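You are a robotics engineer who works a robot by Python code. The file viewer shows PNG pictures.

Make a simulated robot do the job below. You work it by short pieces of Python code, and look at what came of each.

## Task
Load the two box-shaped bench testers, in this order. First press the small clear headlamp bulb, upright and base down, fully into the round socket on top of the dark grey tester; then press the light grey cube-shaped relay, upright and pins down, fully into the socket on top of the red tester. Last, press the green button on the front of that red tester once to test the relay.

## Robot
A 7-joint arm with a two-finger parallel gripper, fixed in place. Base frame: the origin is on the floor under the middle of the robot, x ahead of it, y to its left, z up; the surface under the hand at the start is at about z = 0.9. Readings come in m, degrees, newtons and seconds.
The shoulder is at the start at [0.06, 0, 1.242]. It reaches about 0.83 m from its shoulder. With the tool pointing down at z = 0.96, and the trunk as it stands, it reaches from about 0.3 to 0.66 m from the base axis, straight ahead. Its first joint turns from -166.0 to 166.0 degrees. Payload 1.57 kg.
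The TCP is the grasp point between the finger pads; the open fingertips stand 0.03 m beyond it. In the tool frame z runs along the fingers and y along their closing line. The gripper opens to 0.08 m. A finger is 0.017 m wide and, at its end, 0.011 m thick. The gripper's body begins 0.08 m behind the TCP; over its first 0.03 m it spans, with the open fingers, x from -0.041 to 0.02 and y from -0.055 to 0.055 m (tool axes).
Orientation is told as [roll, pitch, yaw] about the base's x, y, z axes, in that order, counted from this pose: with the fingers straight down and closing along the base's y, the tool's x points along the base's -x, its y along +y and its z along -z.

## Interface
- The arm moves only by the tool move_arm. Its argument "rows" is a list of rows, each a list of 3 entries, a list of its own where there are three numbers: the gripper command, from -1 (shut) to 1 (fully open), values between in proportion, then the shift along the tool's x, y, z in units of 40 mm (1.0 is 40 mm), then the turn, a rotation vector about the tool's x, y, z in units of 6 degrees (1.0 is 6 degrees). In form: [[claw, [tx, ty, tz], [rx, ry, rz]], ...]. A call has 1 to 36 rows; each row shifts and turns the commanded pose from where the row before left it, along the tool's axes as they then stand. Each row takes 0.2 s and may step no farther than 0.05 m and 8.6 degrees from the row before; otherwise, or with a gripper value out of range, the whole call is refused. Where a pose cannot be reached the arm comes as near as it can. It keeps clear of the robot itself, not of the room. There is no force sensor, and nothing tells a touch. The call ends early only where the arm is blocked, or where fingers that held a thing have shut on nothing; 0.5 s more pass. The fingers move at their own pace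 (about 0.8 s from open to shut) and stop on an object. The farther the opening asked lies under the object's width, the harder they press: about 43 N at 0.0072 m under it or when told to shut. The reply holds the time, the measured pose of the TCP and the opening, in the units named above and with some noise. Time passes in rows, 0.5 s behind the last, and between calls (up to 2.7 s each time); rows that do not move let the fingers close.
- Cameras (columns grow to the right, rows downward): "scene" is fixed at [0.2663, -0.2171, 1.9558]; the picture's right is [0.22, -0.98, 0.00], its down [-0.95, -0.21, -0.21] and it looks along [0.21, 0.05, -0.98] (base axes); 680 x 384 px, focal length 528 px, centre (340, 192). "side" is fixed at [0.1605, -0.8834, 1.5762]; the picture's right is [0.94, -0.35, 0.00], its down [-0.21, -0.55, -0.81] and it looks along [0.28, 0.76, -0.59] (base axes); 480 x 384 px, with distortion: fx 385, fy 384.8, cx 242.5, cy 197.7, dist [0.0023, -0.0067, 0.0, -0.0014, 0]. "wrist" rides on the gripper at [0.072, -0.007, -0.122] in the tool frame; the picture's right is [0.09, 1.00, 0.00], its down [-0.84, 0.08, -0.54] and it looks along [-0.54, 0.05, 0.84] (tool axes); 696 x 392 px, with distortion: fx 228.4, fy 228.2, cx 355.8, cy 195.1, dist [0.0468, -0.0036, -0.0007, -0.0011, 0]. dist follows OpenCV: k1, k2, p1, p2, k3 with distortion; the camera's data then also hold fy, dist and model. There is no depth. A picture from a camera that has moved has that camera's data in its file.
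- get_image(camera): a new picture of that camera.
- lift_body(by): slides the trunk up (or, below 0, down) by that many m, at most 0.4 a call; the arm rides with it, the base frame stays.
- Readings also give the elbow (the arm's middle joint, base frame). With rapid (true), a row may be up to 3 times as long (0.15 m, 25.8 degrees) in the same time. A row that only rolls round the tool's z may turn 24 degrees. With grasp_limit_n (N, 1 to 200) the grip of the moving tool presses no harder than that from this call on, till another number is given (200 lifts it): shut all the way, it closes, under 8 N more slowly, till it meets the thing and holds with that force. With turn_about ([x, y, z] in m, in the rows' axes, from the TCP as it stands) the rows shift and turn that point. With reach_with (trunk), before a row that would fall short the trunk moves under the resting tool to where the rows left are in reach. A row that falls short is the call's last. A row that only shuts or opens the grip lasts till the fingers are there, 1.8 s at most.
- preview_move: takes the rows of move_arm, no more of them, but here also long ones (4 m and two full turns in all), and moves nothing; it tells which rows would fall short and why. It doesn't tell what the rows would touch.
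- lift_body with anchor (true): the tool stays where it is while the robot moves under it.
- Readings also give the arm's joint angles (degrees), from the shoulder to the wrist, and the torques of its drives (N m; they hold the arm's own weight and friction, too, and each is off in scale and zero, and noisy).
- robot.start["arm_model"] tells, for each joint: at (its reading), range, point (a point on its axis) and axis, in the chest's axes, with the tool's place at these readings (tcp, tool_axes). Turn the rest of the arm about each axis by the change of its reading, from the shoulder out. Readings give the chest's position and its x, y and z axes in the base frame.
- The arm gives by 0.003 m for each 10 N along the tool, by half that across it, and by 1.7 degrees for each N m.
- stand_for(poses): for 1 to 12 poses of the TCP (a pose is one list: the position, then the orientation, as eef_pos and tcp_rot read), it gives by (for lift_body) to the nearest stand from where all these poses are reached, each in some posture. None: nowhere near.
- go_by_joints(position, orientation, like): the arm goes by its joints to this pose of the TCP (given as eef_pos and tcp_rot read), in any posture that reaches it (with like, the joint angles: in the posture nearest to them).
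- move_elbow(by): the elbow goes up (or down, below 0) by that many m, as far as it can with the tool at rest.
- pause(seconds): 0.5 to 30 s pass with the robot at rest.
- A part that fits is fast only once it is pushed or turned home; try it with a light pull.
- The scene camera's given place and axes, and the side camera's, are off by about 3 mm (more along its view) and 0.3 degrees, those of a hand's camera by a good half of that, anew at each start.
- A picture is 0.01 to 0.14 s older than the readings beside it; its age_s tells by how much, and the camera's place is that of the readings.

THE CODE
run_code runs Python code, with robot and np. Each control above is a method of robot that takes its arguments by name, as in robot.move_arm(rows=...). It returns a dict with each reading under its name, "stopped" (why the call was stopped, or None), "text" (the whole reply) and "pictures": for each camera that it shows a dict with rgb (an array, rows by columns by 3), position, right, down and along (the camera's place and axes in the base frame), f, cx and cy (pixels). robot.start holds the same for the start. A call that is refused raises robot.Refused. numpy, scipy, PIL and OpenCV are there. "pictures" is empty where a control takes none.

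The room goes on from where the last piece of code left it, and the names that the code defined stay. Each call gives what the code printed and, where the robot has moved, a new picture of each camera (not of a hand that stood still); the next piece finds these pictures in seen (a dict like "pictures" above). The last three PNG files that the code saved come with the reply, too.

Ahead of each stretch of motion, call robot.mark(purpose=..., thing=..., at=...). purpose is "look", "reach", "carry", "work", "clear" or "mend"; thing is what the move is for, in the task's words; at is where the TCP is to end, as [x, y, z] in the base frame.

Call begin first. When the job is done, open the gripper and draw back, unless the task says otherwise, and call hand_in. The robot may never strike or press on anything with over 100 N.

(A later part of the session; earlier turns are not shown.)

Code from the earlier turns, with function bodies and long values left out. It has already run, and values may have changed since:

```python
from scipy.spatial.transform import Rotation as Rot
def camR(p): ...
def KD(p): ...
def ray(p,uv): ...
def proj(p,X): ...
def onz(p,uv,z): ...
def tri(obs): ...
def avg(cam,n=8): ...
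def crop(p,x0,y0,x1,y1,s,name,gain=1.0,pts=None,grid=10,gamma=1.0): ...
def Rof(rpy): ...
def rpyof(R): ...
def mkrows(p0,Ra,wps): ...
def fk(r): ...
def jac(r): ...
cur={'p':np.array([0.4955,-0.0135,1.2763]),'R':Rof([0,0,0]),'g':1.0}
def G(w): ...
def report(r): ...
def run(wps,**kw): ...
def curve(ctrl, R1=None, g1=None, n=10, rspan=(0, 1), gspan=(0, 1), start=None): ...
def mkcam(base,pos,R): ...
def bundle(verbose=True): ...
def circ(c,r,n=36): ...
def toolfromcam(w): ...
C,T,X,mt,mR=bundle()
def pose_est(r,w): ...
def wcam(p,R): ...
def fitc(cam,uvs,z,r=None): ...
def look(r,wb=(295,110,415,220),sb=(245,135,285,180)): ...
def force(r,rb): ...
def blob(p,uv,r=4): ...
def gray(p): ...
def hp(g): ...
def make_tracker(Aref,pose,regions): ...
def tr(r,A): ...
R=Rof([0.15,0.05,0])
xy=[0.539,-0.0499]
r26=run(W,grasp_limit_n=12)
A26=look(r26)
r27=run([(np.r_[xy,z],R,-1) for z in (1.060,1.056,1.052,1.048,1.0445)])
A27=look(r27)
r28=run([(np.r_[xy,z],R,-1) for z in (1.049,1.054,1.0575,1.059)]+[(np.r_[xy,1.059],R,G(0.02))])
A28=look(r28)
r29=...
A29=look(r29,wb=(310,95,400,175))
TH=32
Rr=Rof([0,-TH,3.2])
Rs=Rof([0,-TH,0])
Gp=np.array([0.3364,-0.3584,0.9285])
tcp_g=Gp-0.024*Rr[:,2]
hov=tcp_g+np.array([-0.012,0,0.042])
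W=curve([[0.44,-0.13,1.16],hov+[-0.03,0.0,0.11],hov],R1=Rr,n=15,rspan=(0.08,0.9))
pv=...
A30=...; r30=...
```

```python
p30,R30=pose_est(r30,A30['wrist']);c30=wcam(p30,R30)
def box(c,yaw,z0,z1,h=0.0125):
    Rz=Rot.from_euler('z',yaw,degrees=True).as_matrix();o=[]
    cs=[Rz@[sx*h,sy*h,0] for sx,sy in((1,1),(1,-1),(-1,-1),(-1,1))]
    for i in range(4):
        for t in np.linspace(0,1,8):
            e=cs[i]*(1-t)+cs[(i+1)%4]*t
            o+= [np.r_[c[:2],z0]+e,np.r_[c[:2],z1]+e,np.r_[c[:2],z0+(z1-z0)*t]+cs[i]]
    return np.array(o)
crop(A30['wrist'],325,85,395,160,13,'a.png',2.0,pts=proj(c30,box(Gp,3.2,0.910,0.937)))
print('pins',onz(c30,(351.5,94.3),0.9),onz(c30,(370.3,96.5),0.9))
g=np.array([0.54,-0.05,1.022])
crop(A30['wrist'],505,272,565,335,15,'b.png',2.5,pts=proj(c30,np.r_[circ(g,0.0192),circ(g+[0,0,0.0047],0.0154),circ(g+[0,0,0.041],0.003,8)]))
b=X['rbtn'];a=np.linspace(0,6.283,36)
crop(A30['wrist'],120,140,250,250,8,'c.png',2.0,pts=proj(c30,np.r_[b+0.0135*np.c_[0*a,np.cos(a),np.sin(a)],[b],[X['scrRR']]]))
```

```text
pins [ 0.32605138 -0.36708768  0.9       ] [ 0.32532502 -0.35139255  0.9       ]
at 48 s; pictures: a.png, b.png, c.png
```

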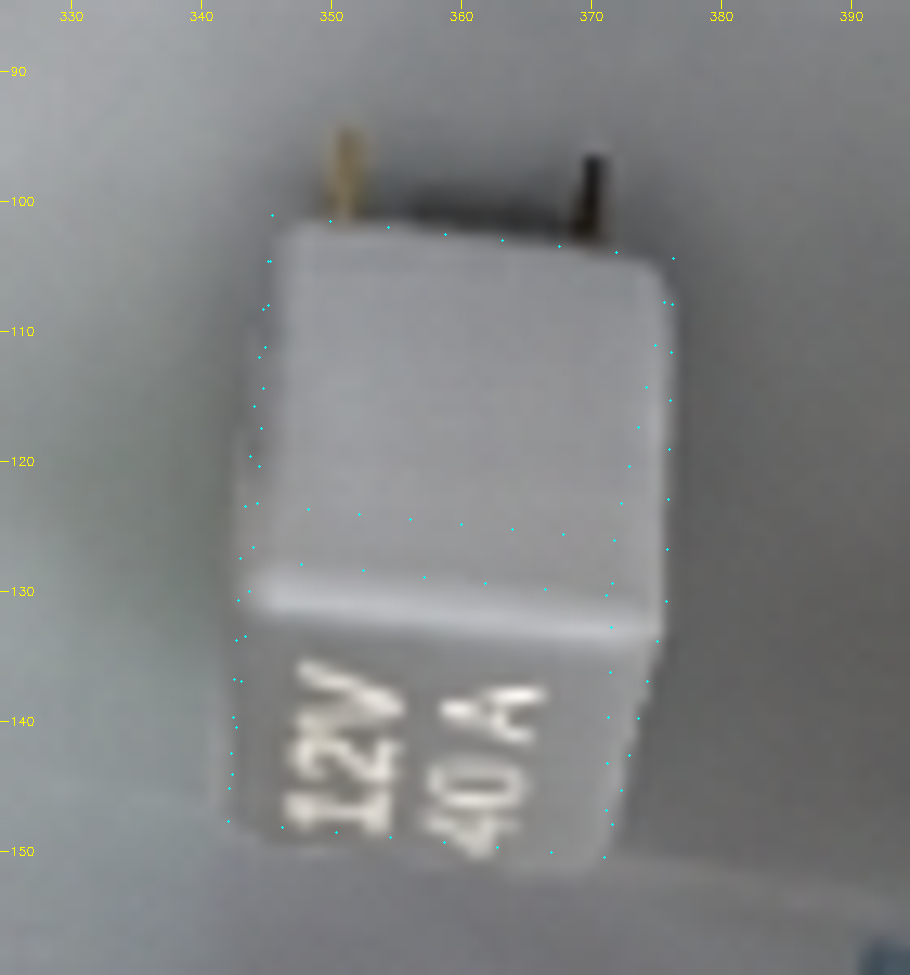

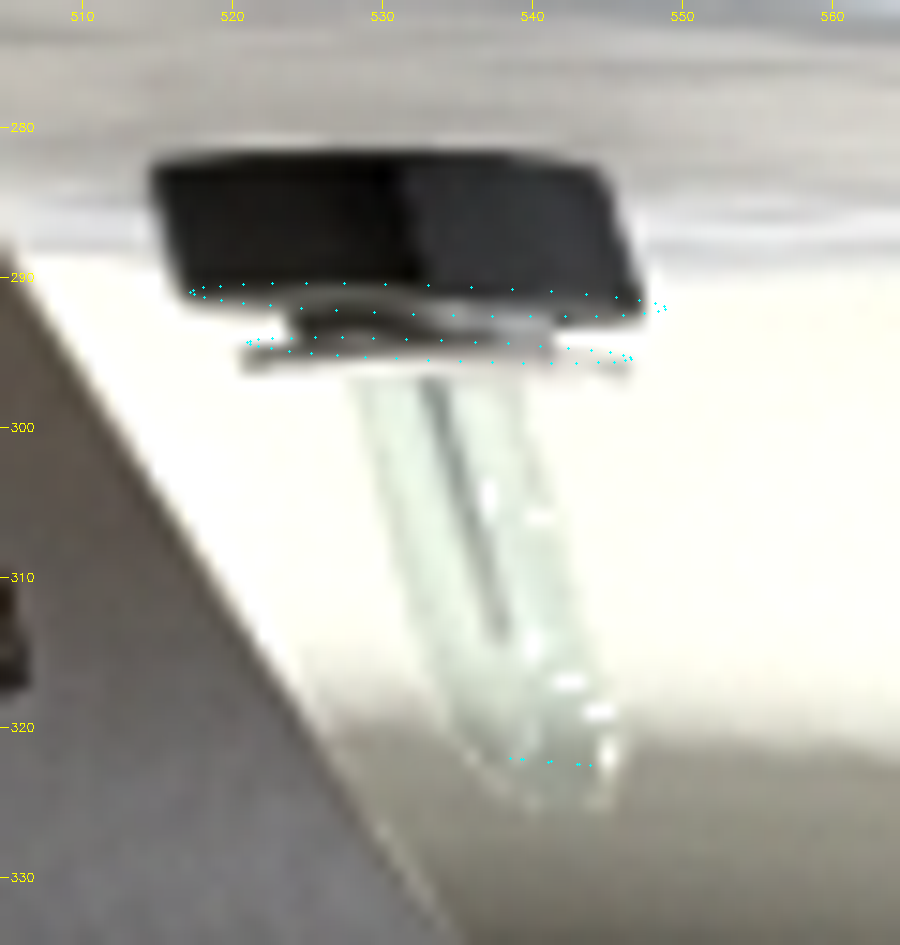

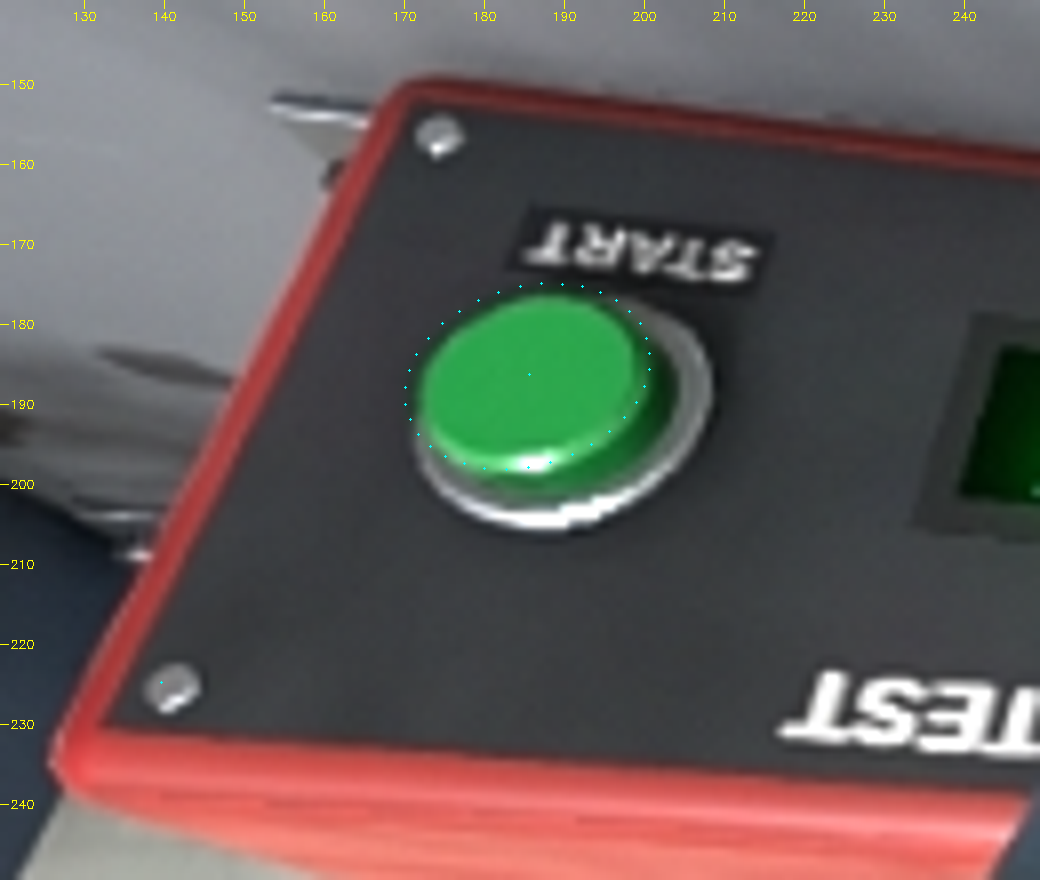

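```python
tcp_g=tcp_g+[0,0,0.0005]
r31=run(curve([tcp_g+[-0.0006,0.0006,0]],g1=G(0.036),n=5))
A31=look(r31,wb=(305,115,405,205),sb=(195,245,270,320))
p31,R31=pose_est(r31,A31['wrist']);c31=wcam(p31,R31)
crop(A31['wrist'],305,115,405,205,11,'a.png',2.0,pts=proj(c31,box(Gp,3.2,0.910,0.938)))
print(R31.T@(Gp-p31))
```

```text
t 49.2 stopped None 
 cmd [ 0.3231 -0.3585  0.9494] [  0.  -32.    3.2] 
 meas [0.3252, -0.3602, 0.9491] [-0.1, -32.1, 3.7] gap 0.0383 
 fk [ 0.3255 -0.36    0.9503] [ -0.1  -32.05   3.68] 
 q [18.3, 95.9, 112.1, 106.7, -64.5, -88.2, -133.1] 
 tau [0.37, 10.42, -5.24, 0.23, 0.4, -0.39, -0.06] elbow [0.3371, -0.1222, 1.2573] chest [0.0, -0.0005, 1.2382]
 est [ 0.3251 -0.3603  0.9493] [ -0.04 -32.06   3.61] est-cmd mm [ 2.  -1.8 -0.1]
[0.00138745 0.00117973 0.02365547]
at 49 s; pictures: scene, wrist, side, b.png, a.png
```

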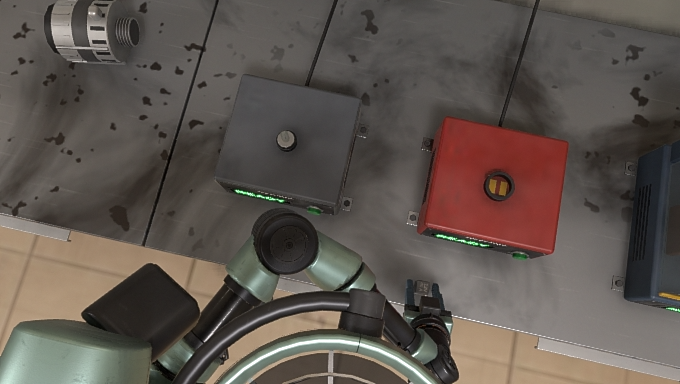

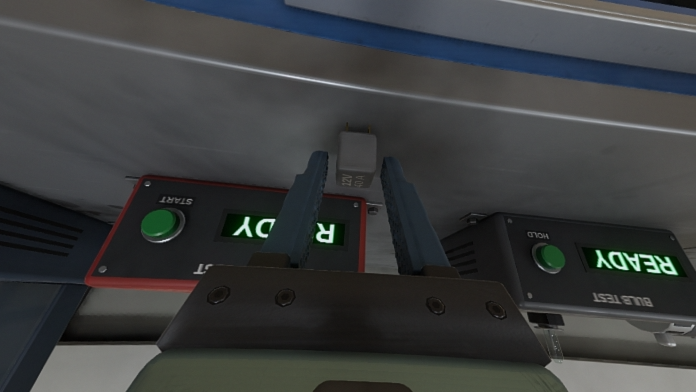

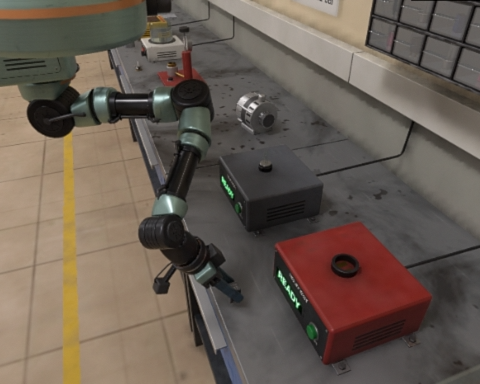

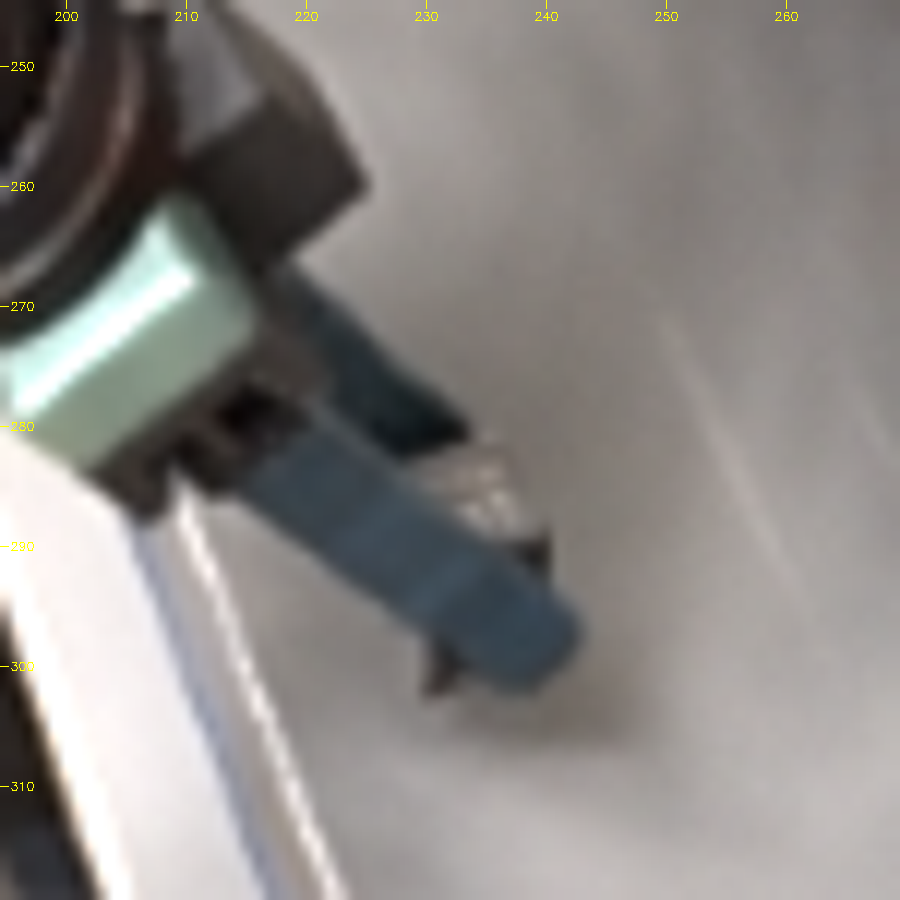

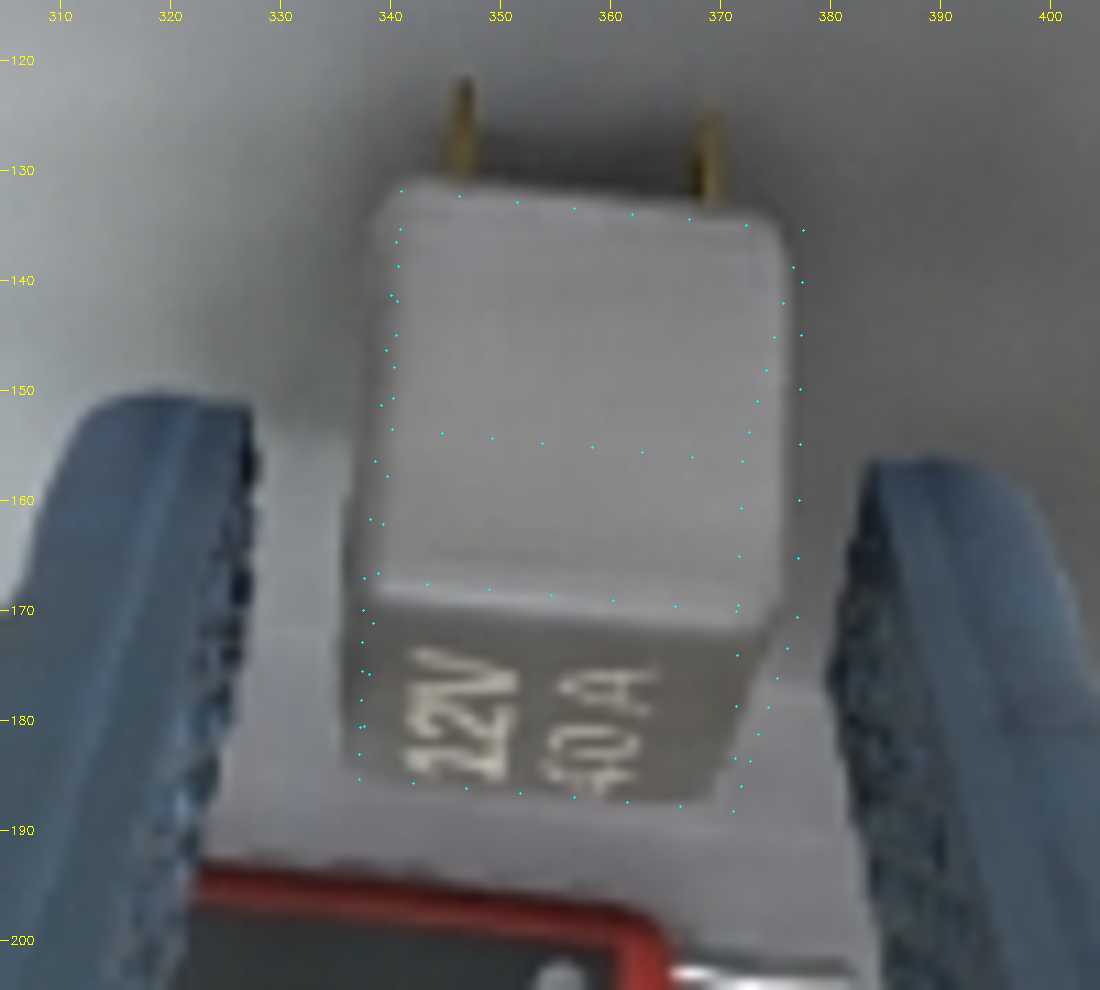

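```python
r32=run([(cur['p'],cur['R'],-1)],grasp_limit_n=35)
A32=look(r32,wb=(305,115,405,205),sb=(195,245,270,320)); crop(A32['wrist'],305,100,405,205,9,'c.png',2.0)
rel_t=R31.T@(np.array([0.3362,-0.3593,0.90])-p31); rel_R=R31.T@Rot.from_euler('z',3.6,degrees=True).as_matrix(); print(rel_t)
Rs=Rof([0,-32,-0.3])
seat=np.array([0.540,-0.450,1.010])-Rof([0,-32.05,0])@rel_t; print(seat)
hov=seat+[-0.001,0.0012,0.024]
W=curve([cur['p']+[0,0,0.14],hov+[-0.12,0.04,0.13],hov+[0,0,0.07],hov],R1=Rs,n=15,rspan=(0.15,0.85))
print([(q+Rq@rel_t).round(3).tolist() for q,Rq,_ in W])
if 0.022<r32['finger_gap']<0.027:
    robot.mark(purpose='carry',thing='relay',at=[float(v) for v in seat])
    r33=run(W)
    A33=look(r33,wb=(305,90,405,205),sb=(305,215,375,285))
```

```text
t 50.0 stopped None 
 cmd [ 0.3231 -0.3585  0.9494] [  0.  -32.    3.2] 
 meas [0.3251, -0.3603, 0.949] [-0.2, -32.0, 3.2] gap 0.0248 
 fk [ 0.3251 -0.3604  0.9507] [ -0.22 -32.06   3.24] 
 q [18.2, 96.0, 112.1, 107.0, -64.3, -88.0, -132.9] 
 tau [0.53, 9.98, -5.31, 0.19, 0.32, -0.47, -0.02] elbow [0.3368, -0.1188, 1.2571] chest [0.0, -0.0005, 1.2382]
 est [ 0.3251 -0.3601  0.9494] [ -0.09 -31.99   3.08] est-cmd mm [ 2.  -1.6  0.1]
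[0.01673086 0.00031208 0.04767477]
[ 0.52888178 -0.45031208  1.05928682]
[[0.334, -0.358, 0.904], [0.335, -0.358, 0.917], [0.336, -0.359, 0.937], [0.341, -0.361, 0.963], [0.35, -0.366, 0.995], [0.364, -0.374, 1.028], [0.385, -0.385, 1.059], [0.414, -0.398, 1.085], [0.447, -0.413, 1.099], [0.481, -0.427, 1.099], [0.509, -0.438, 1.087], [0.528, -0.445, 1.068], [0.536, -0.448, 1.05], [0.539, -0.449, 1.038], [0.539, -0.449, 1.034]]
t 53.3 stopped None 
 cmd [ 0.5279 -0.4491  1.0833] [  0.  -32.   -0.3] 
 meas [0.5289, -0.4507, 1.0828] [0.0, -32.0, 0.0] gap 0.0248 
 fk [ 0.5297 -0.4516  1.0818] [ -0.07 -31.97   0.14] 
 q [28.5, 98.9, 101.3, 48.3, -72.8, -80.4, -79.1] 
 tau [-0.14, 15.14, -4.08, -0.04, 0.53, 0.11, -0.06] elbow [0.3075, -0.1643, 1.2797] chest [0.0004, -0.0004, 1.2373]
 est [ 0.5295 -0.4509  1.0823] [ 5.000e-02 -3.202e+01 -1.000e-02] est-cmd mm [ 1.6 -1.8 -0.9]
at 53 s; pictures: scene, wrist, side, c.png, a.png, b.png
```

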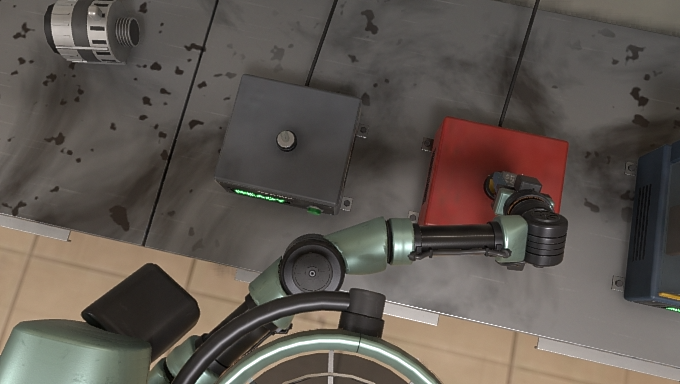

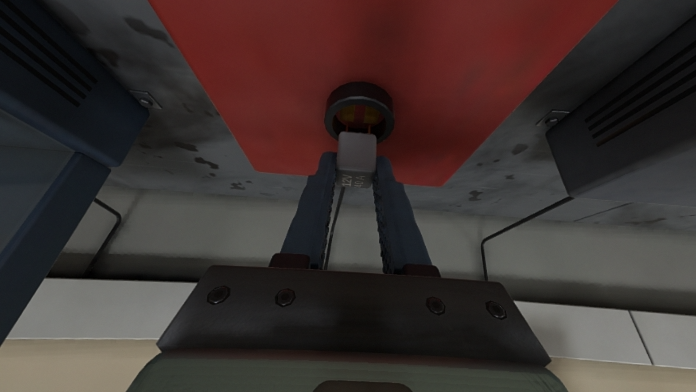

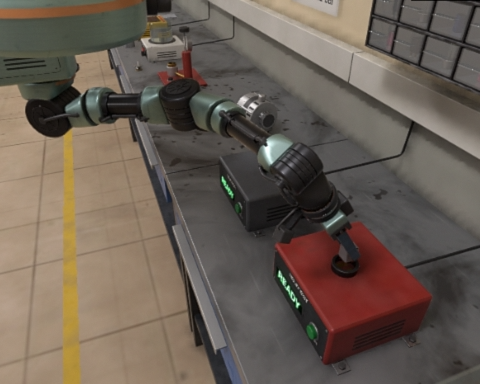

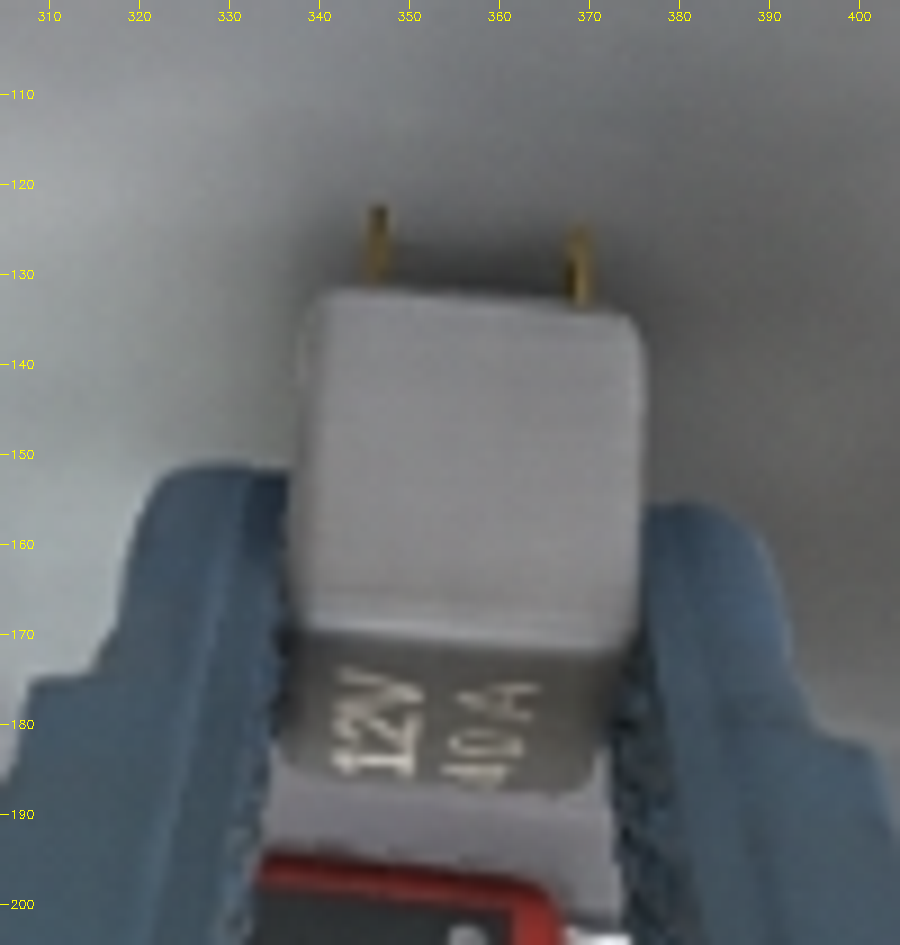

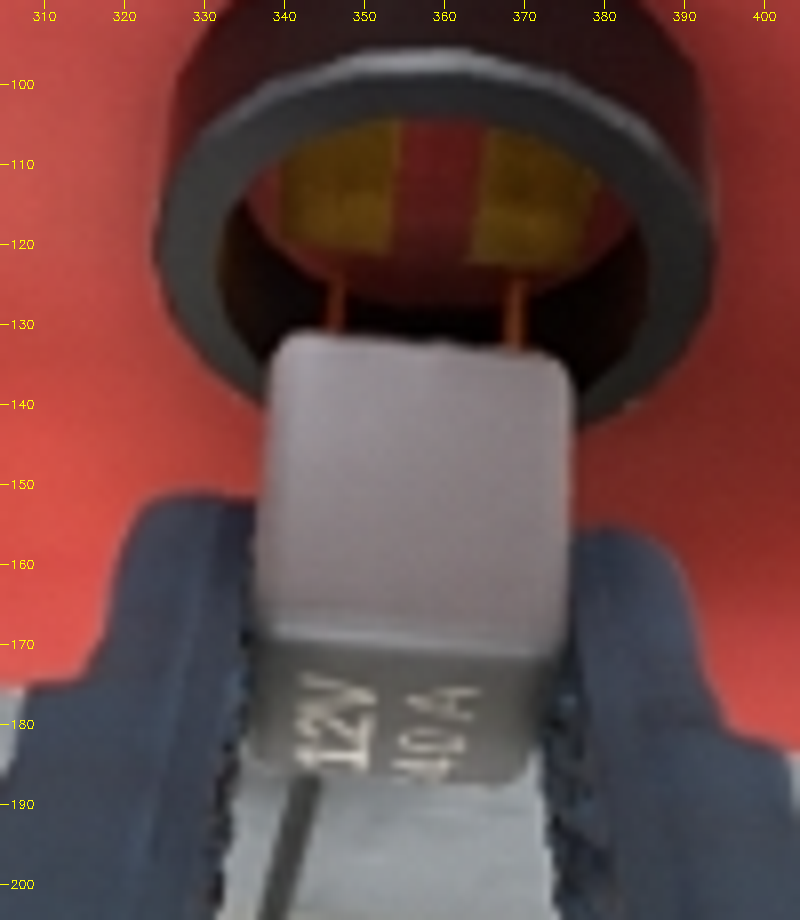

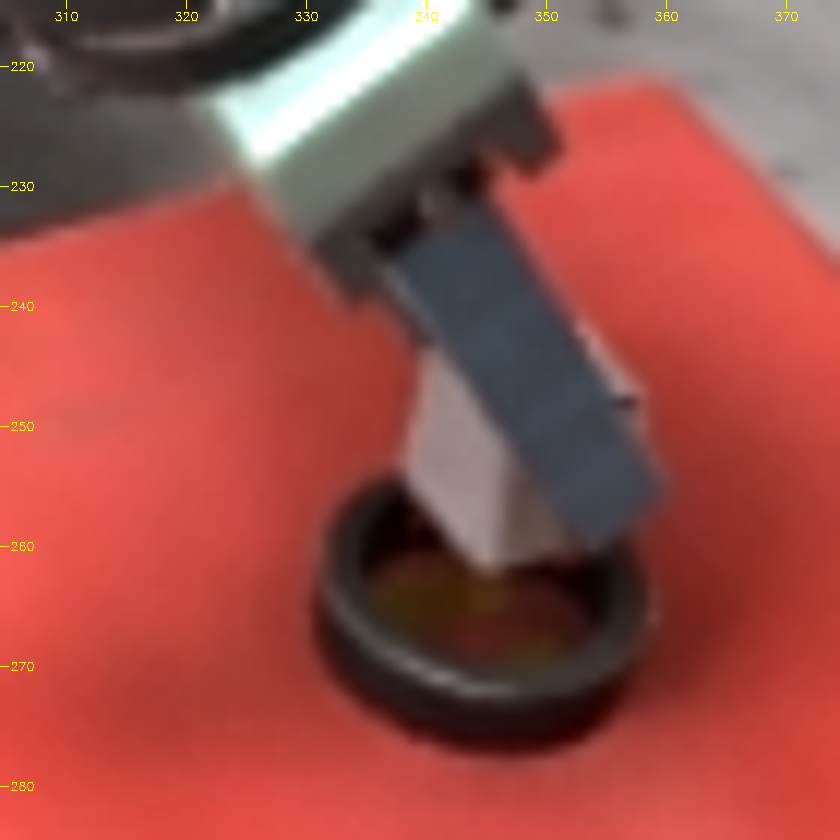

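```python
p33,R33=pose_est(r33,A33['wrist']);c33=wcam(p33,R33)
print(fitc(c33,[(358.5,104),(345,106.5),(336,113),(331.3,123),(334,132),(372,107),(382,115),(385.7,125),(383,135)],1.022))
print(fitc(c33,[(359,95),(343,98),(330,106.5),(323.4,121),(327,132.5),(335,139.5),(375,98.5),(388,108.5),(394,123),(391,133),(381,141.5)],1.022))
rb=p33+R33@rel_t;print('relay bottom',rb)
rs=np.array([0.540,-0.450,1.022])
pts=np.r_[circ(rs,0.0268),circ(rs,0.0207),circ(rs-[0,0,0.012],0.0268),box(rb,0,rb[2]+0.0095,rb[2]+0.038)]
crop(A33['wrist'],310,72,405,195,8,'a.png',2.0,pts=proj(c33,pts))
crop(A33['side'],322,230,368,282,18,'b.png',2.0,pts=proj(C['sd'],pts))
crop(A33['wrist'],0,0,696,300,2,'c.png',2.0,grid=50)
```

```text
(array([ 0.5447, -0.4494,  0.0215]), np.float64(0.0005))
(array([ 0.5432, -0.4497,  0.0273]), np.float64(0.0006))
relay bottom [ 0.54061382 -0.45055552  1.03305255]
at 53 s; pictures: a.png, b.png, c.png
```

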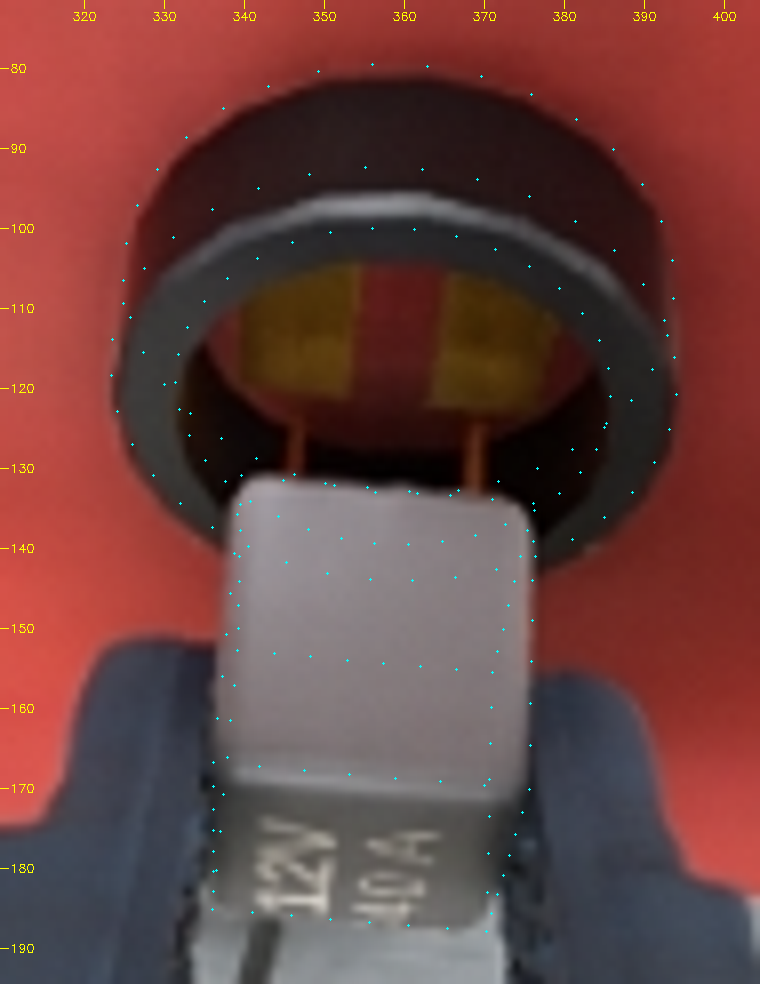

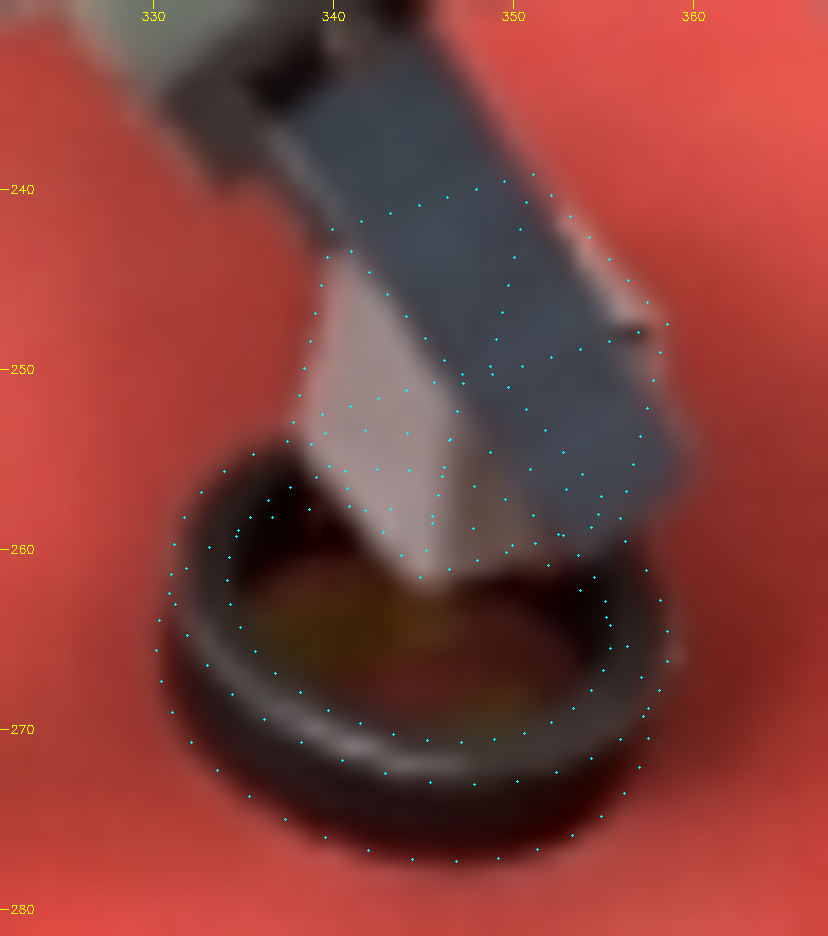

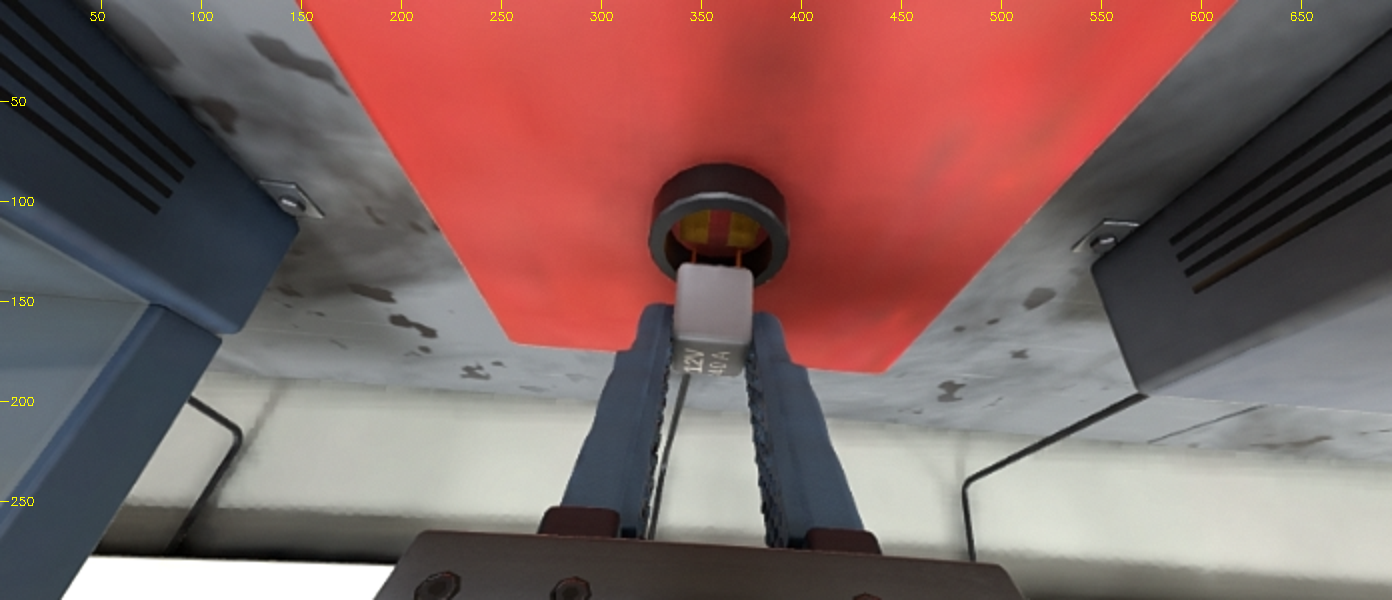

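```python
robot.mark(purpose='work',thing='relay',at=[float(v) for v in seat])
xy=cur['p'][:2]+[-0.0002,0.0008];R=cur['R']
r34=run([(np.r_[xy,z],R,-1) for z in (1.081,1.077,1.073,1.069,1.065,1.062,1.059)])
WB=(305,85,405,205);SB=(315,225,375,285)
A34=look(r34,wb=WB,sb=SB); print('F',force(r34,r33))
pose34=pose_est(r34,A34['wrist']);c34=wcam(*pose34)
rb=pose34[0]+pose34[1]@rel_t;print('relay bottom',rb)
rs=np.array([0.540,-0.450,1.023])
pts=np.r_[circ(rs,0.0268),circ(rs,0.0207),circ(rs-[0,0,0.013],0.0268)]
crop(A34['wrist'],310,85,405,195,9,'c.png',2.0,pts=proj(c34,pts))
```

```text
t 55.0 stopped None 
 cmd [ 0.5277 -0.4483  1.059 ] [  0.  -32.   -0.3] 
 meas [0.5288, -0.4498, 1.0584] [0.0, -32.0, 0.1] gap 0.0248 
 fk [ 0.5295 -0.4494  1.0594] [ -0.09 -32.03   0.17] 
 q [27.9, 98.0, 104.3, 50.0, -73.6, -77.9, -81.3] 
 tau [0.2, 14.57, -4.12, -0.68, 0.47, 0.09, -0.01] elbow [0.312, -0.1671, 1.2697] chest [0.0003, -0.0004, 1.2372]
 est [ 0.5291 -0.4493  1.0591] [ 1.100e-01 -3.199e+01  2.000e-02] est-cmd mm [ 1.4 -1.   0.1]
F [-1.   1.1  1.1]
relay bottom [ 0.54013868 -0.44890003  1.00979114]
at 55 s; pictures: scene, wrist, side, a.png, b.png, c.png
```

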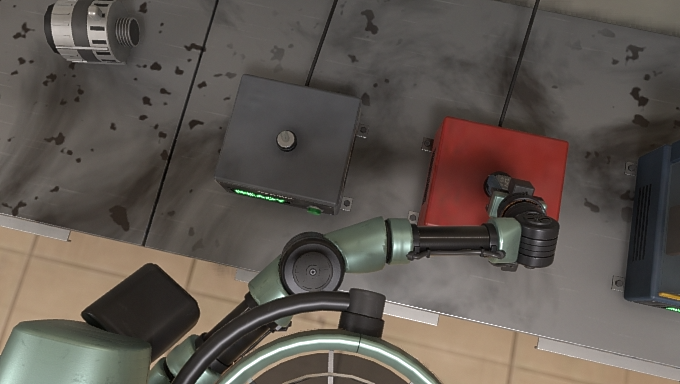

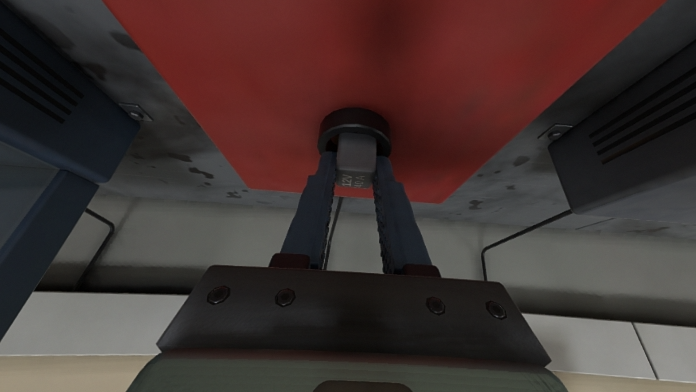

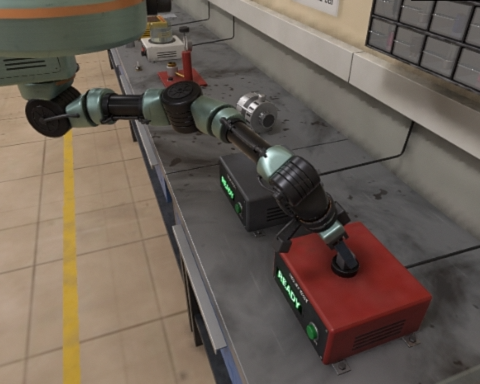

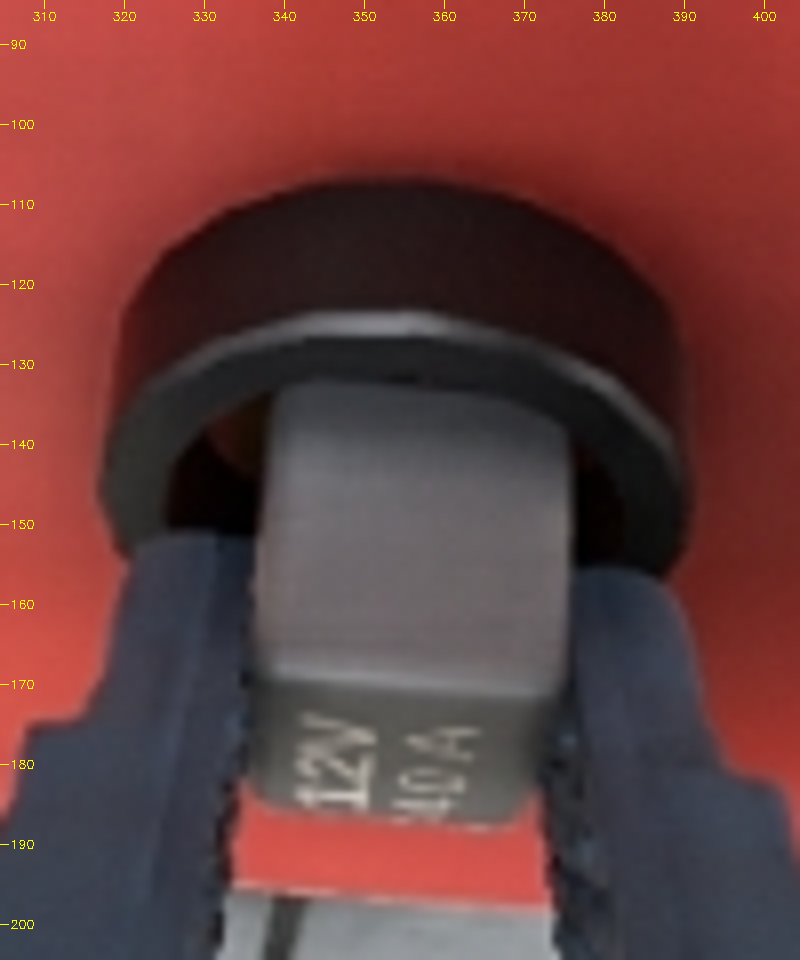

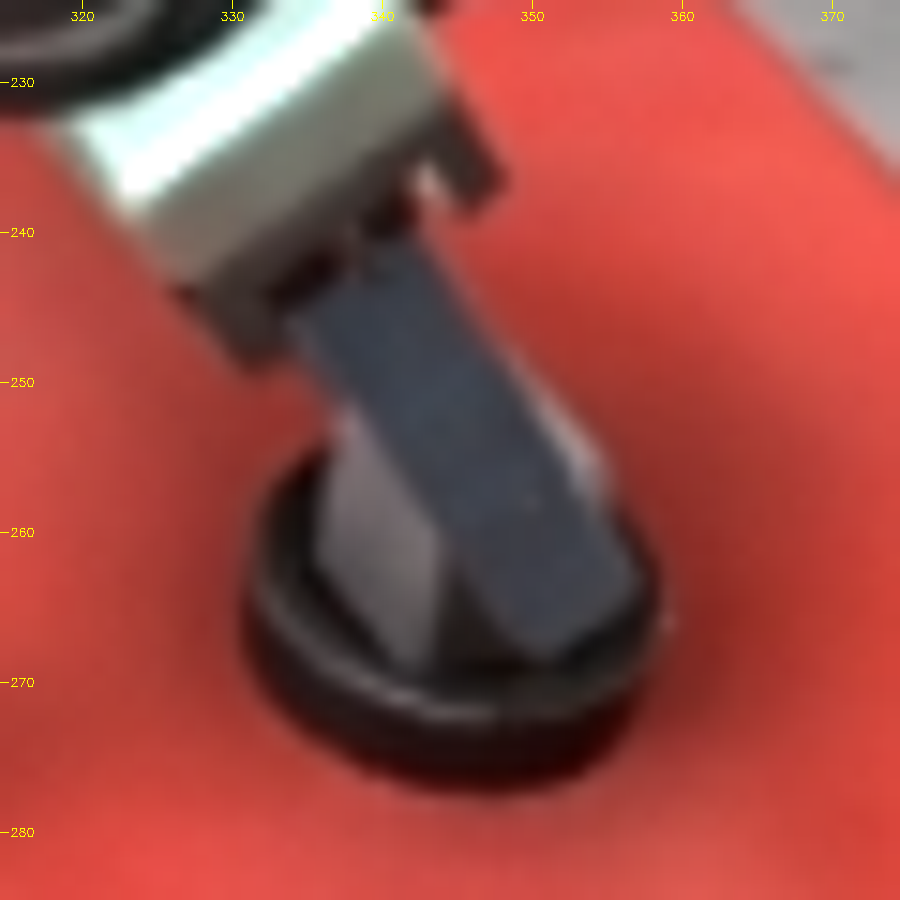

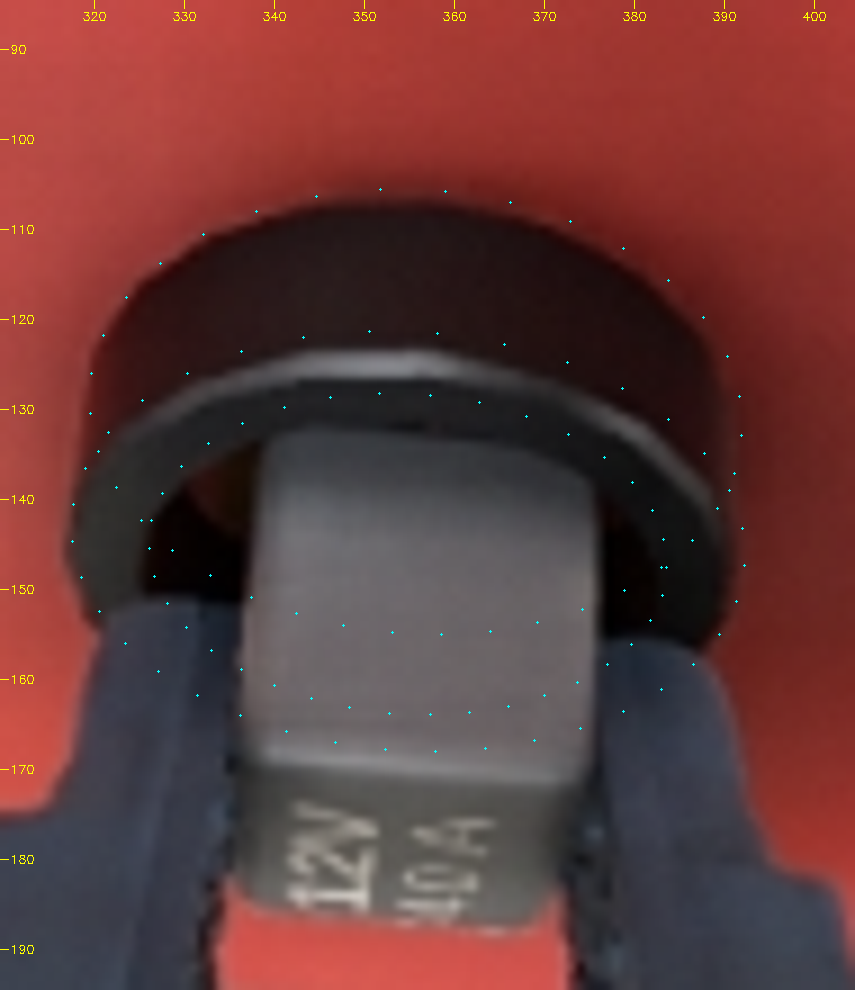

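```python
trk2=make_tracker(A34['wrist'],pose34,[((85,25,150,85),0.90),((115,98,158,126),0.904),((155,145,245,200),0.90),((535,118,575,140),0.904),((455,150,535,225),0.90),((330,102,380,114),1.010),((335,120,372,127),1.023),((160,70,200,125),1.007),((250,184,300,196),1.008),((412,196,445,207),1.008),((545,10,660,110),1.007)])
def tr2(r,A):
    p,Rr_,e=trk2(A['wrist'],pose_est(r,A['wrist'])); print(' TRK',(p*1000).round(2),rpyof(Rr_).round(2),'base',((p+Rr_@rel_t)*1000).round(2),round(e,3),'F',force(r,r33)); return p+Rr_@rel_t
np.set_printoptions(suppress=True)
tr2(r34,A34)
xy=xy+[0,-0.0014]
r35=run([(np.r_[xy,z],R,-1) for z in (1.0588,1.056,1.052,1.049)])
A35=look(r35,wb=WB,sb=SB); tr2(r35,A35)
```

```text
TRK [ 529.08 -449.31 1059.09] [  0.11 -31.99   0.02] base [ 540.14 -448.9  1009.79] 0.0 F [-1.   1.1  1.1]
t 56.0 stopped None 
 cmd [ 0.5277 -0.4497  1.049 ] [  0.  -32.   -0.3] 
 meas [0.5296, -0.4498, 1.0582] [-0.2, -32.7, 0.5] gap 0.0248 
 fk [ 0.5286 -0.45    1.0583] [ -0.33 -32.64   0.38] 
 q [28.3, 97.5, 104.2, 49.4, -72.7, -77.6, -81.5] 
 tau [-0.08, 4.44, -1.53, 0.51, -1.09, -0.06, 0.0] elbow [0.3075, -0.1678, 1.2695] chest [-0.0023, 0.001, 1.237]
 est [ 0.529  -0.4499  1.0586] [ -0.19 -32.64   0.35] est-cmd mm [ 1.3 -0.2  9.6]
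 TRK [ 529.01 -450.63 1059.15] [ -0.2  -32.55   0.21] base [ 540.56 -450.44 1009.97] 0.041 F [-2.6  2.  17.6]
at 56 s; pictures: scene, wrist, side, a.png, b.png
```

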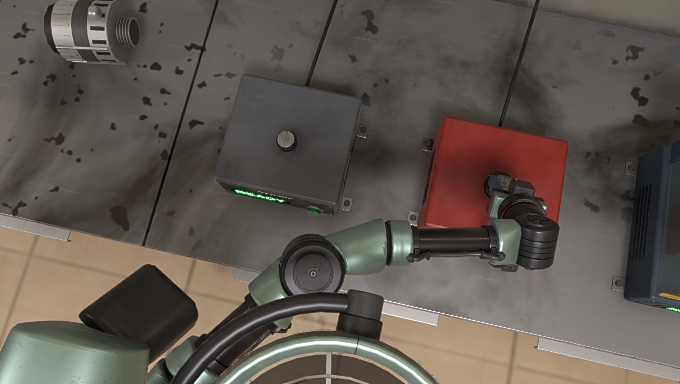

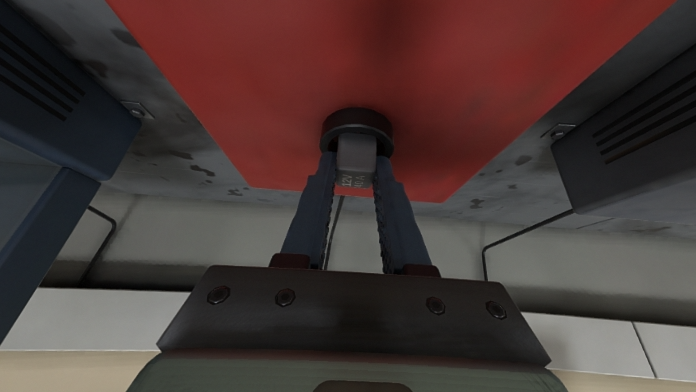

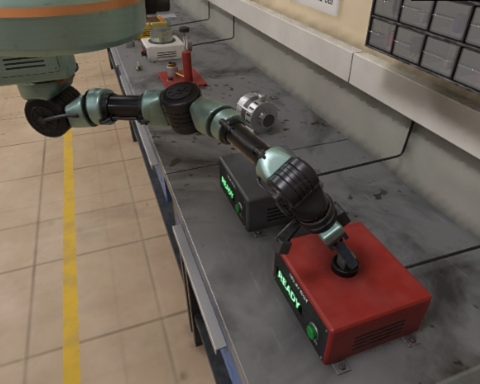

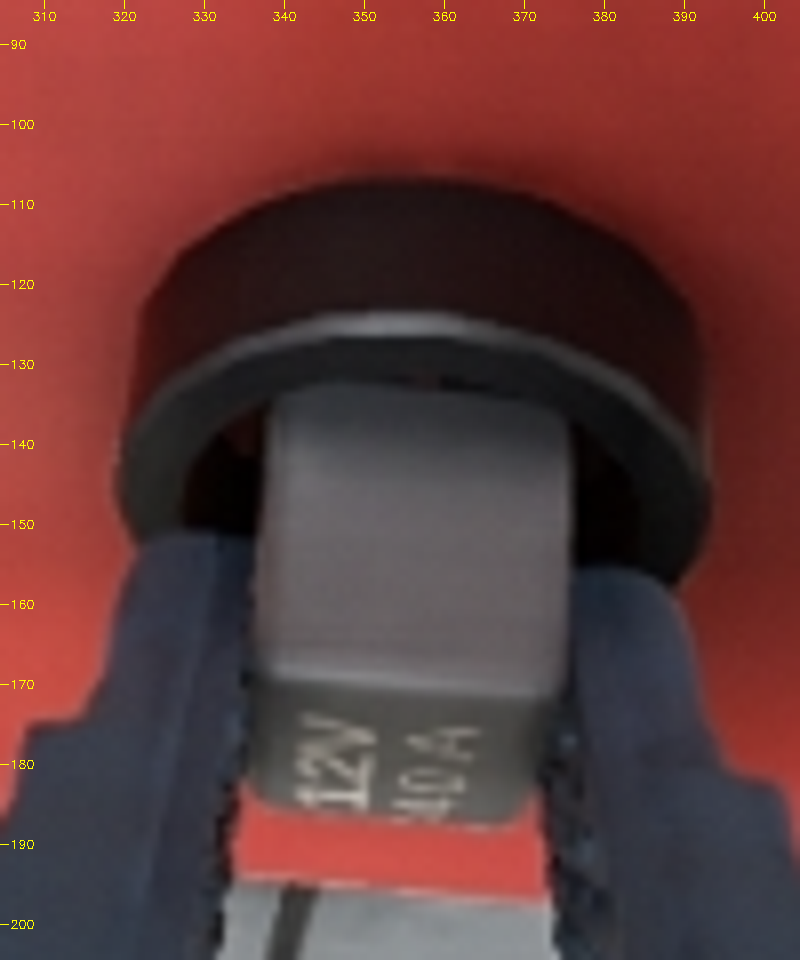

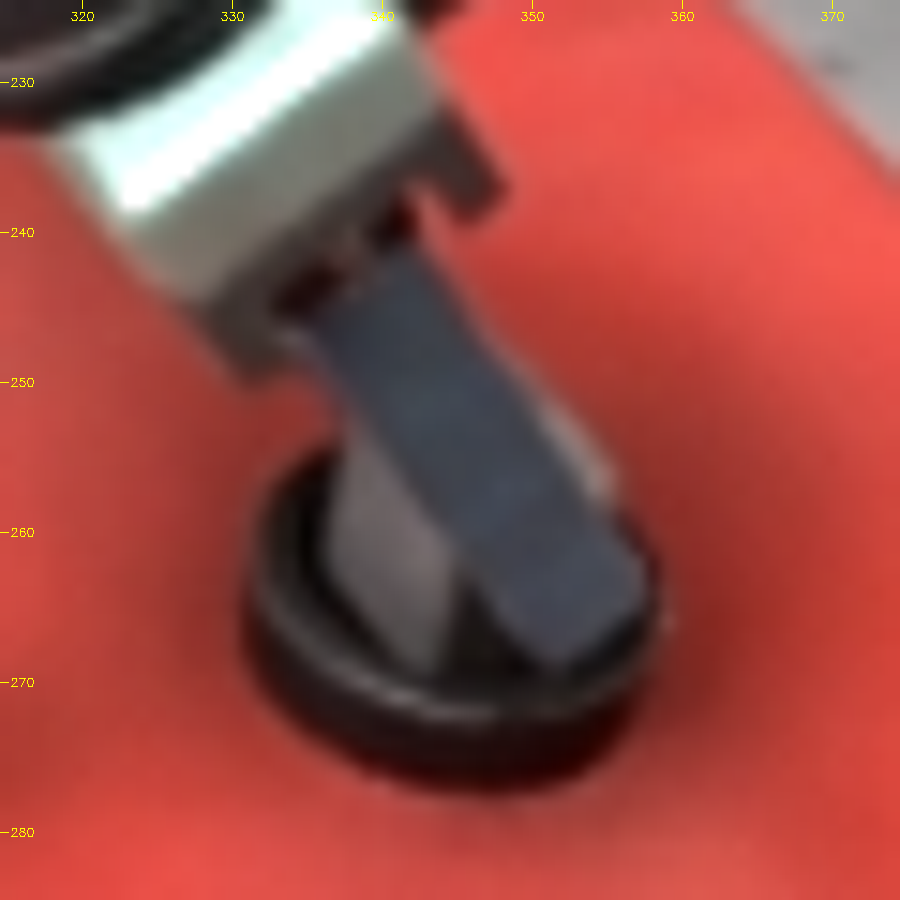

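```python
r36=run([(np.r_[xy,z],R,-1) for z in (1.0455,1.0425)])
A36=look(r36,wb=WB,sb=SB); tr2(r36,A36)
if r36['stopped'] is None:
    r37=run([(np.r_[xy,z],R,-1) for z in (1.047,1.053,1.0575,1.0597,1.0608,1.0616)])
    A37=look(r37,wb=WB,sb=SB); tr2(r37,A37)
```

```text
t 56.6 stopped None 
 cmd [ 0.5277 -0.4497  1.0425] [  0.  -32.   -0.3] 
 meas [0.5293, -0.4497, 1.0581] [-0.5, -33.0, 0.5] gap 0.0248 
 fk [ 0.5286 -0.4501  1.0598] [ -0.49 -33.05   0.51] 
 q [28.3, 97.4, 104.2, 49.6, -72.2, -77.5, -81.9] 
 tau [0.05, -1.13, -0.05, 2.37, -2.5, -0.08, -0.09] elbow [0.3097, -0.1668, 1.2674] chest [-0.0027, 0.0016, 1.2382]
 est [ 0.5288 -0.45    1.059 ] [ -0.43 -32.95   0.44] est-cmd mm [ 1.1 -0.3 16.5]
 TRK [ 528.75 -450.67 1059.03] [ -0.34 -32.89   0.3 ] base [ 540.59 -450.57 1009.91] 0.05 F [-0.9  1.4 26.1]
t 58.1 stopped None 
 cmd [ 0.5277 -0.4497  1.0616] [  0.  -32.   -0.3] 
 meas [0.5298, -0.4498, 1.0623] [0.0, -32.0, 0.0] gap 0.0248 
 fk [ 0.5309 -0.4502  1.0621] [ -0.05 -31.95   0.12] 
 q [28.2, 97.7, 103.2, 49.2, -72.9, -78.5, -80.6] 
 tau [0.35, 15.17, -4.22, -0.7, 0.46, -0.02, 0.04] elbow [0.3104, -0.1678, 1.2709] chest [0.0014, -0.0001, 1.2373]
 est [ 0.5299 -0.4502  1.0625] [  0.02 -31.97   0.02] est-cmd mm [ 2.2 -0.5  0.9]
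 TRK [ 529.43 -451.02 1062.58] [  0.09 -32.     0.04] base [ 540.5  -450.63 1013.28] 0.051 F [-0.2  0.5 -0.1]
at 58 s; pictures: scene, wrist, side, a.png, b.png
```

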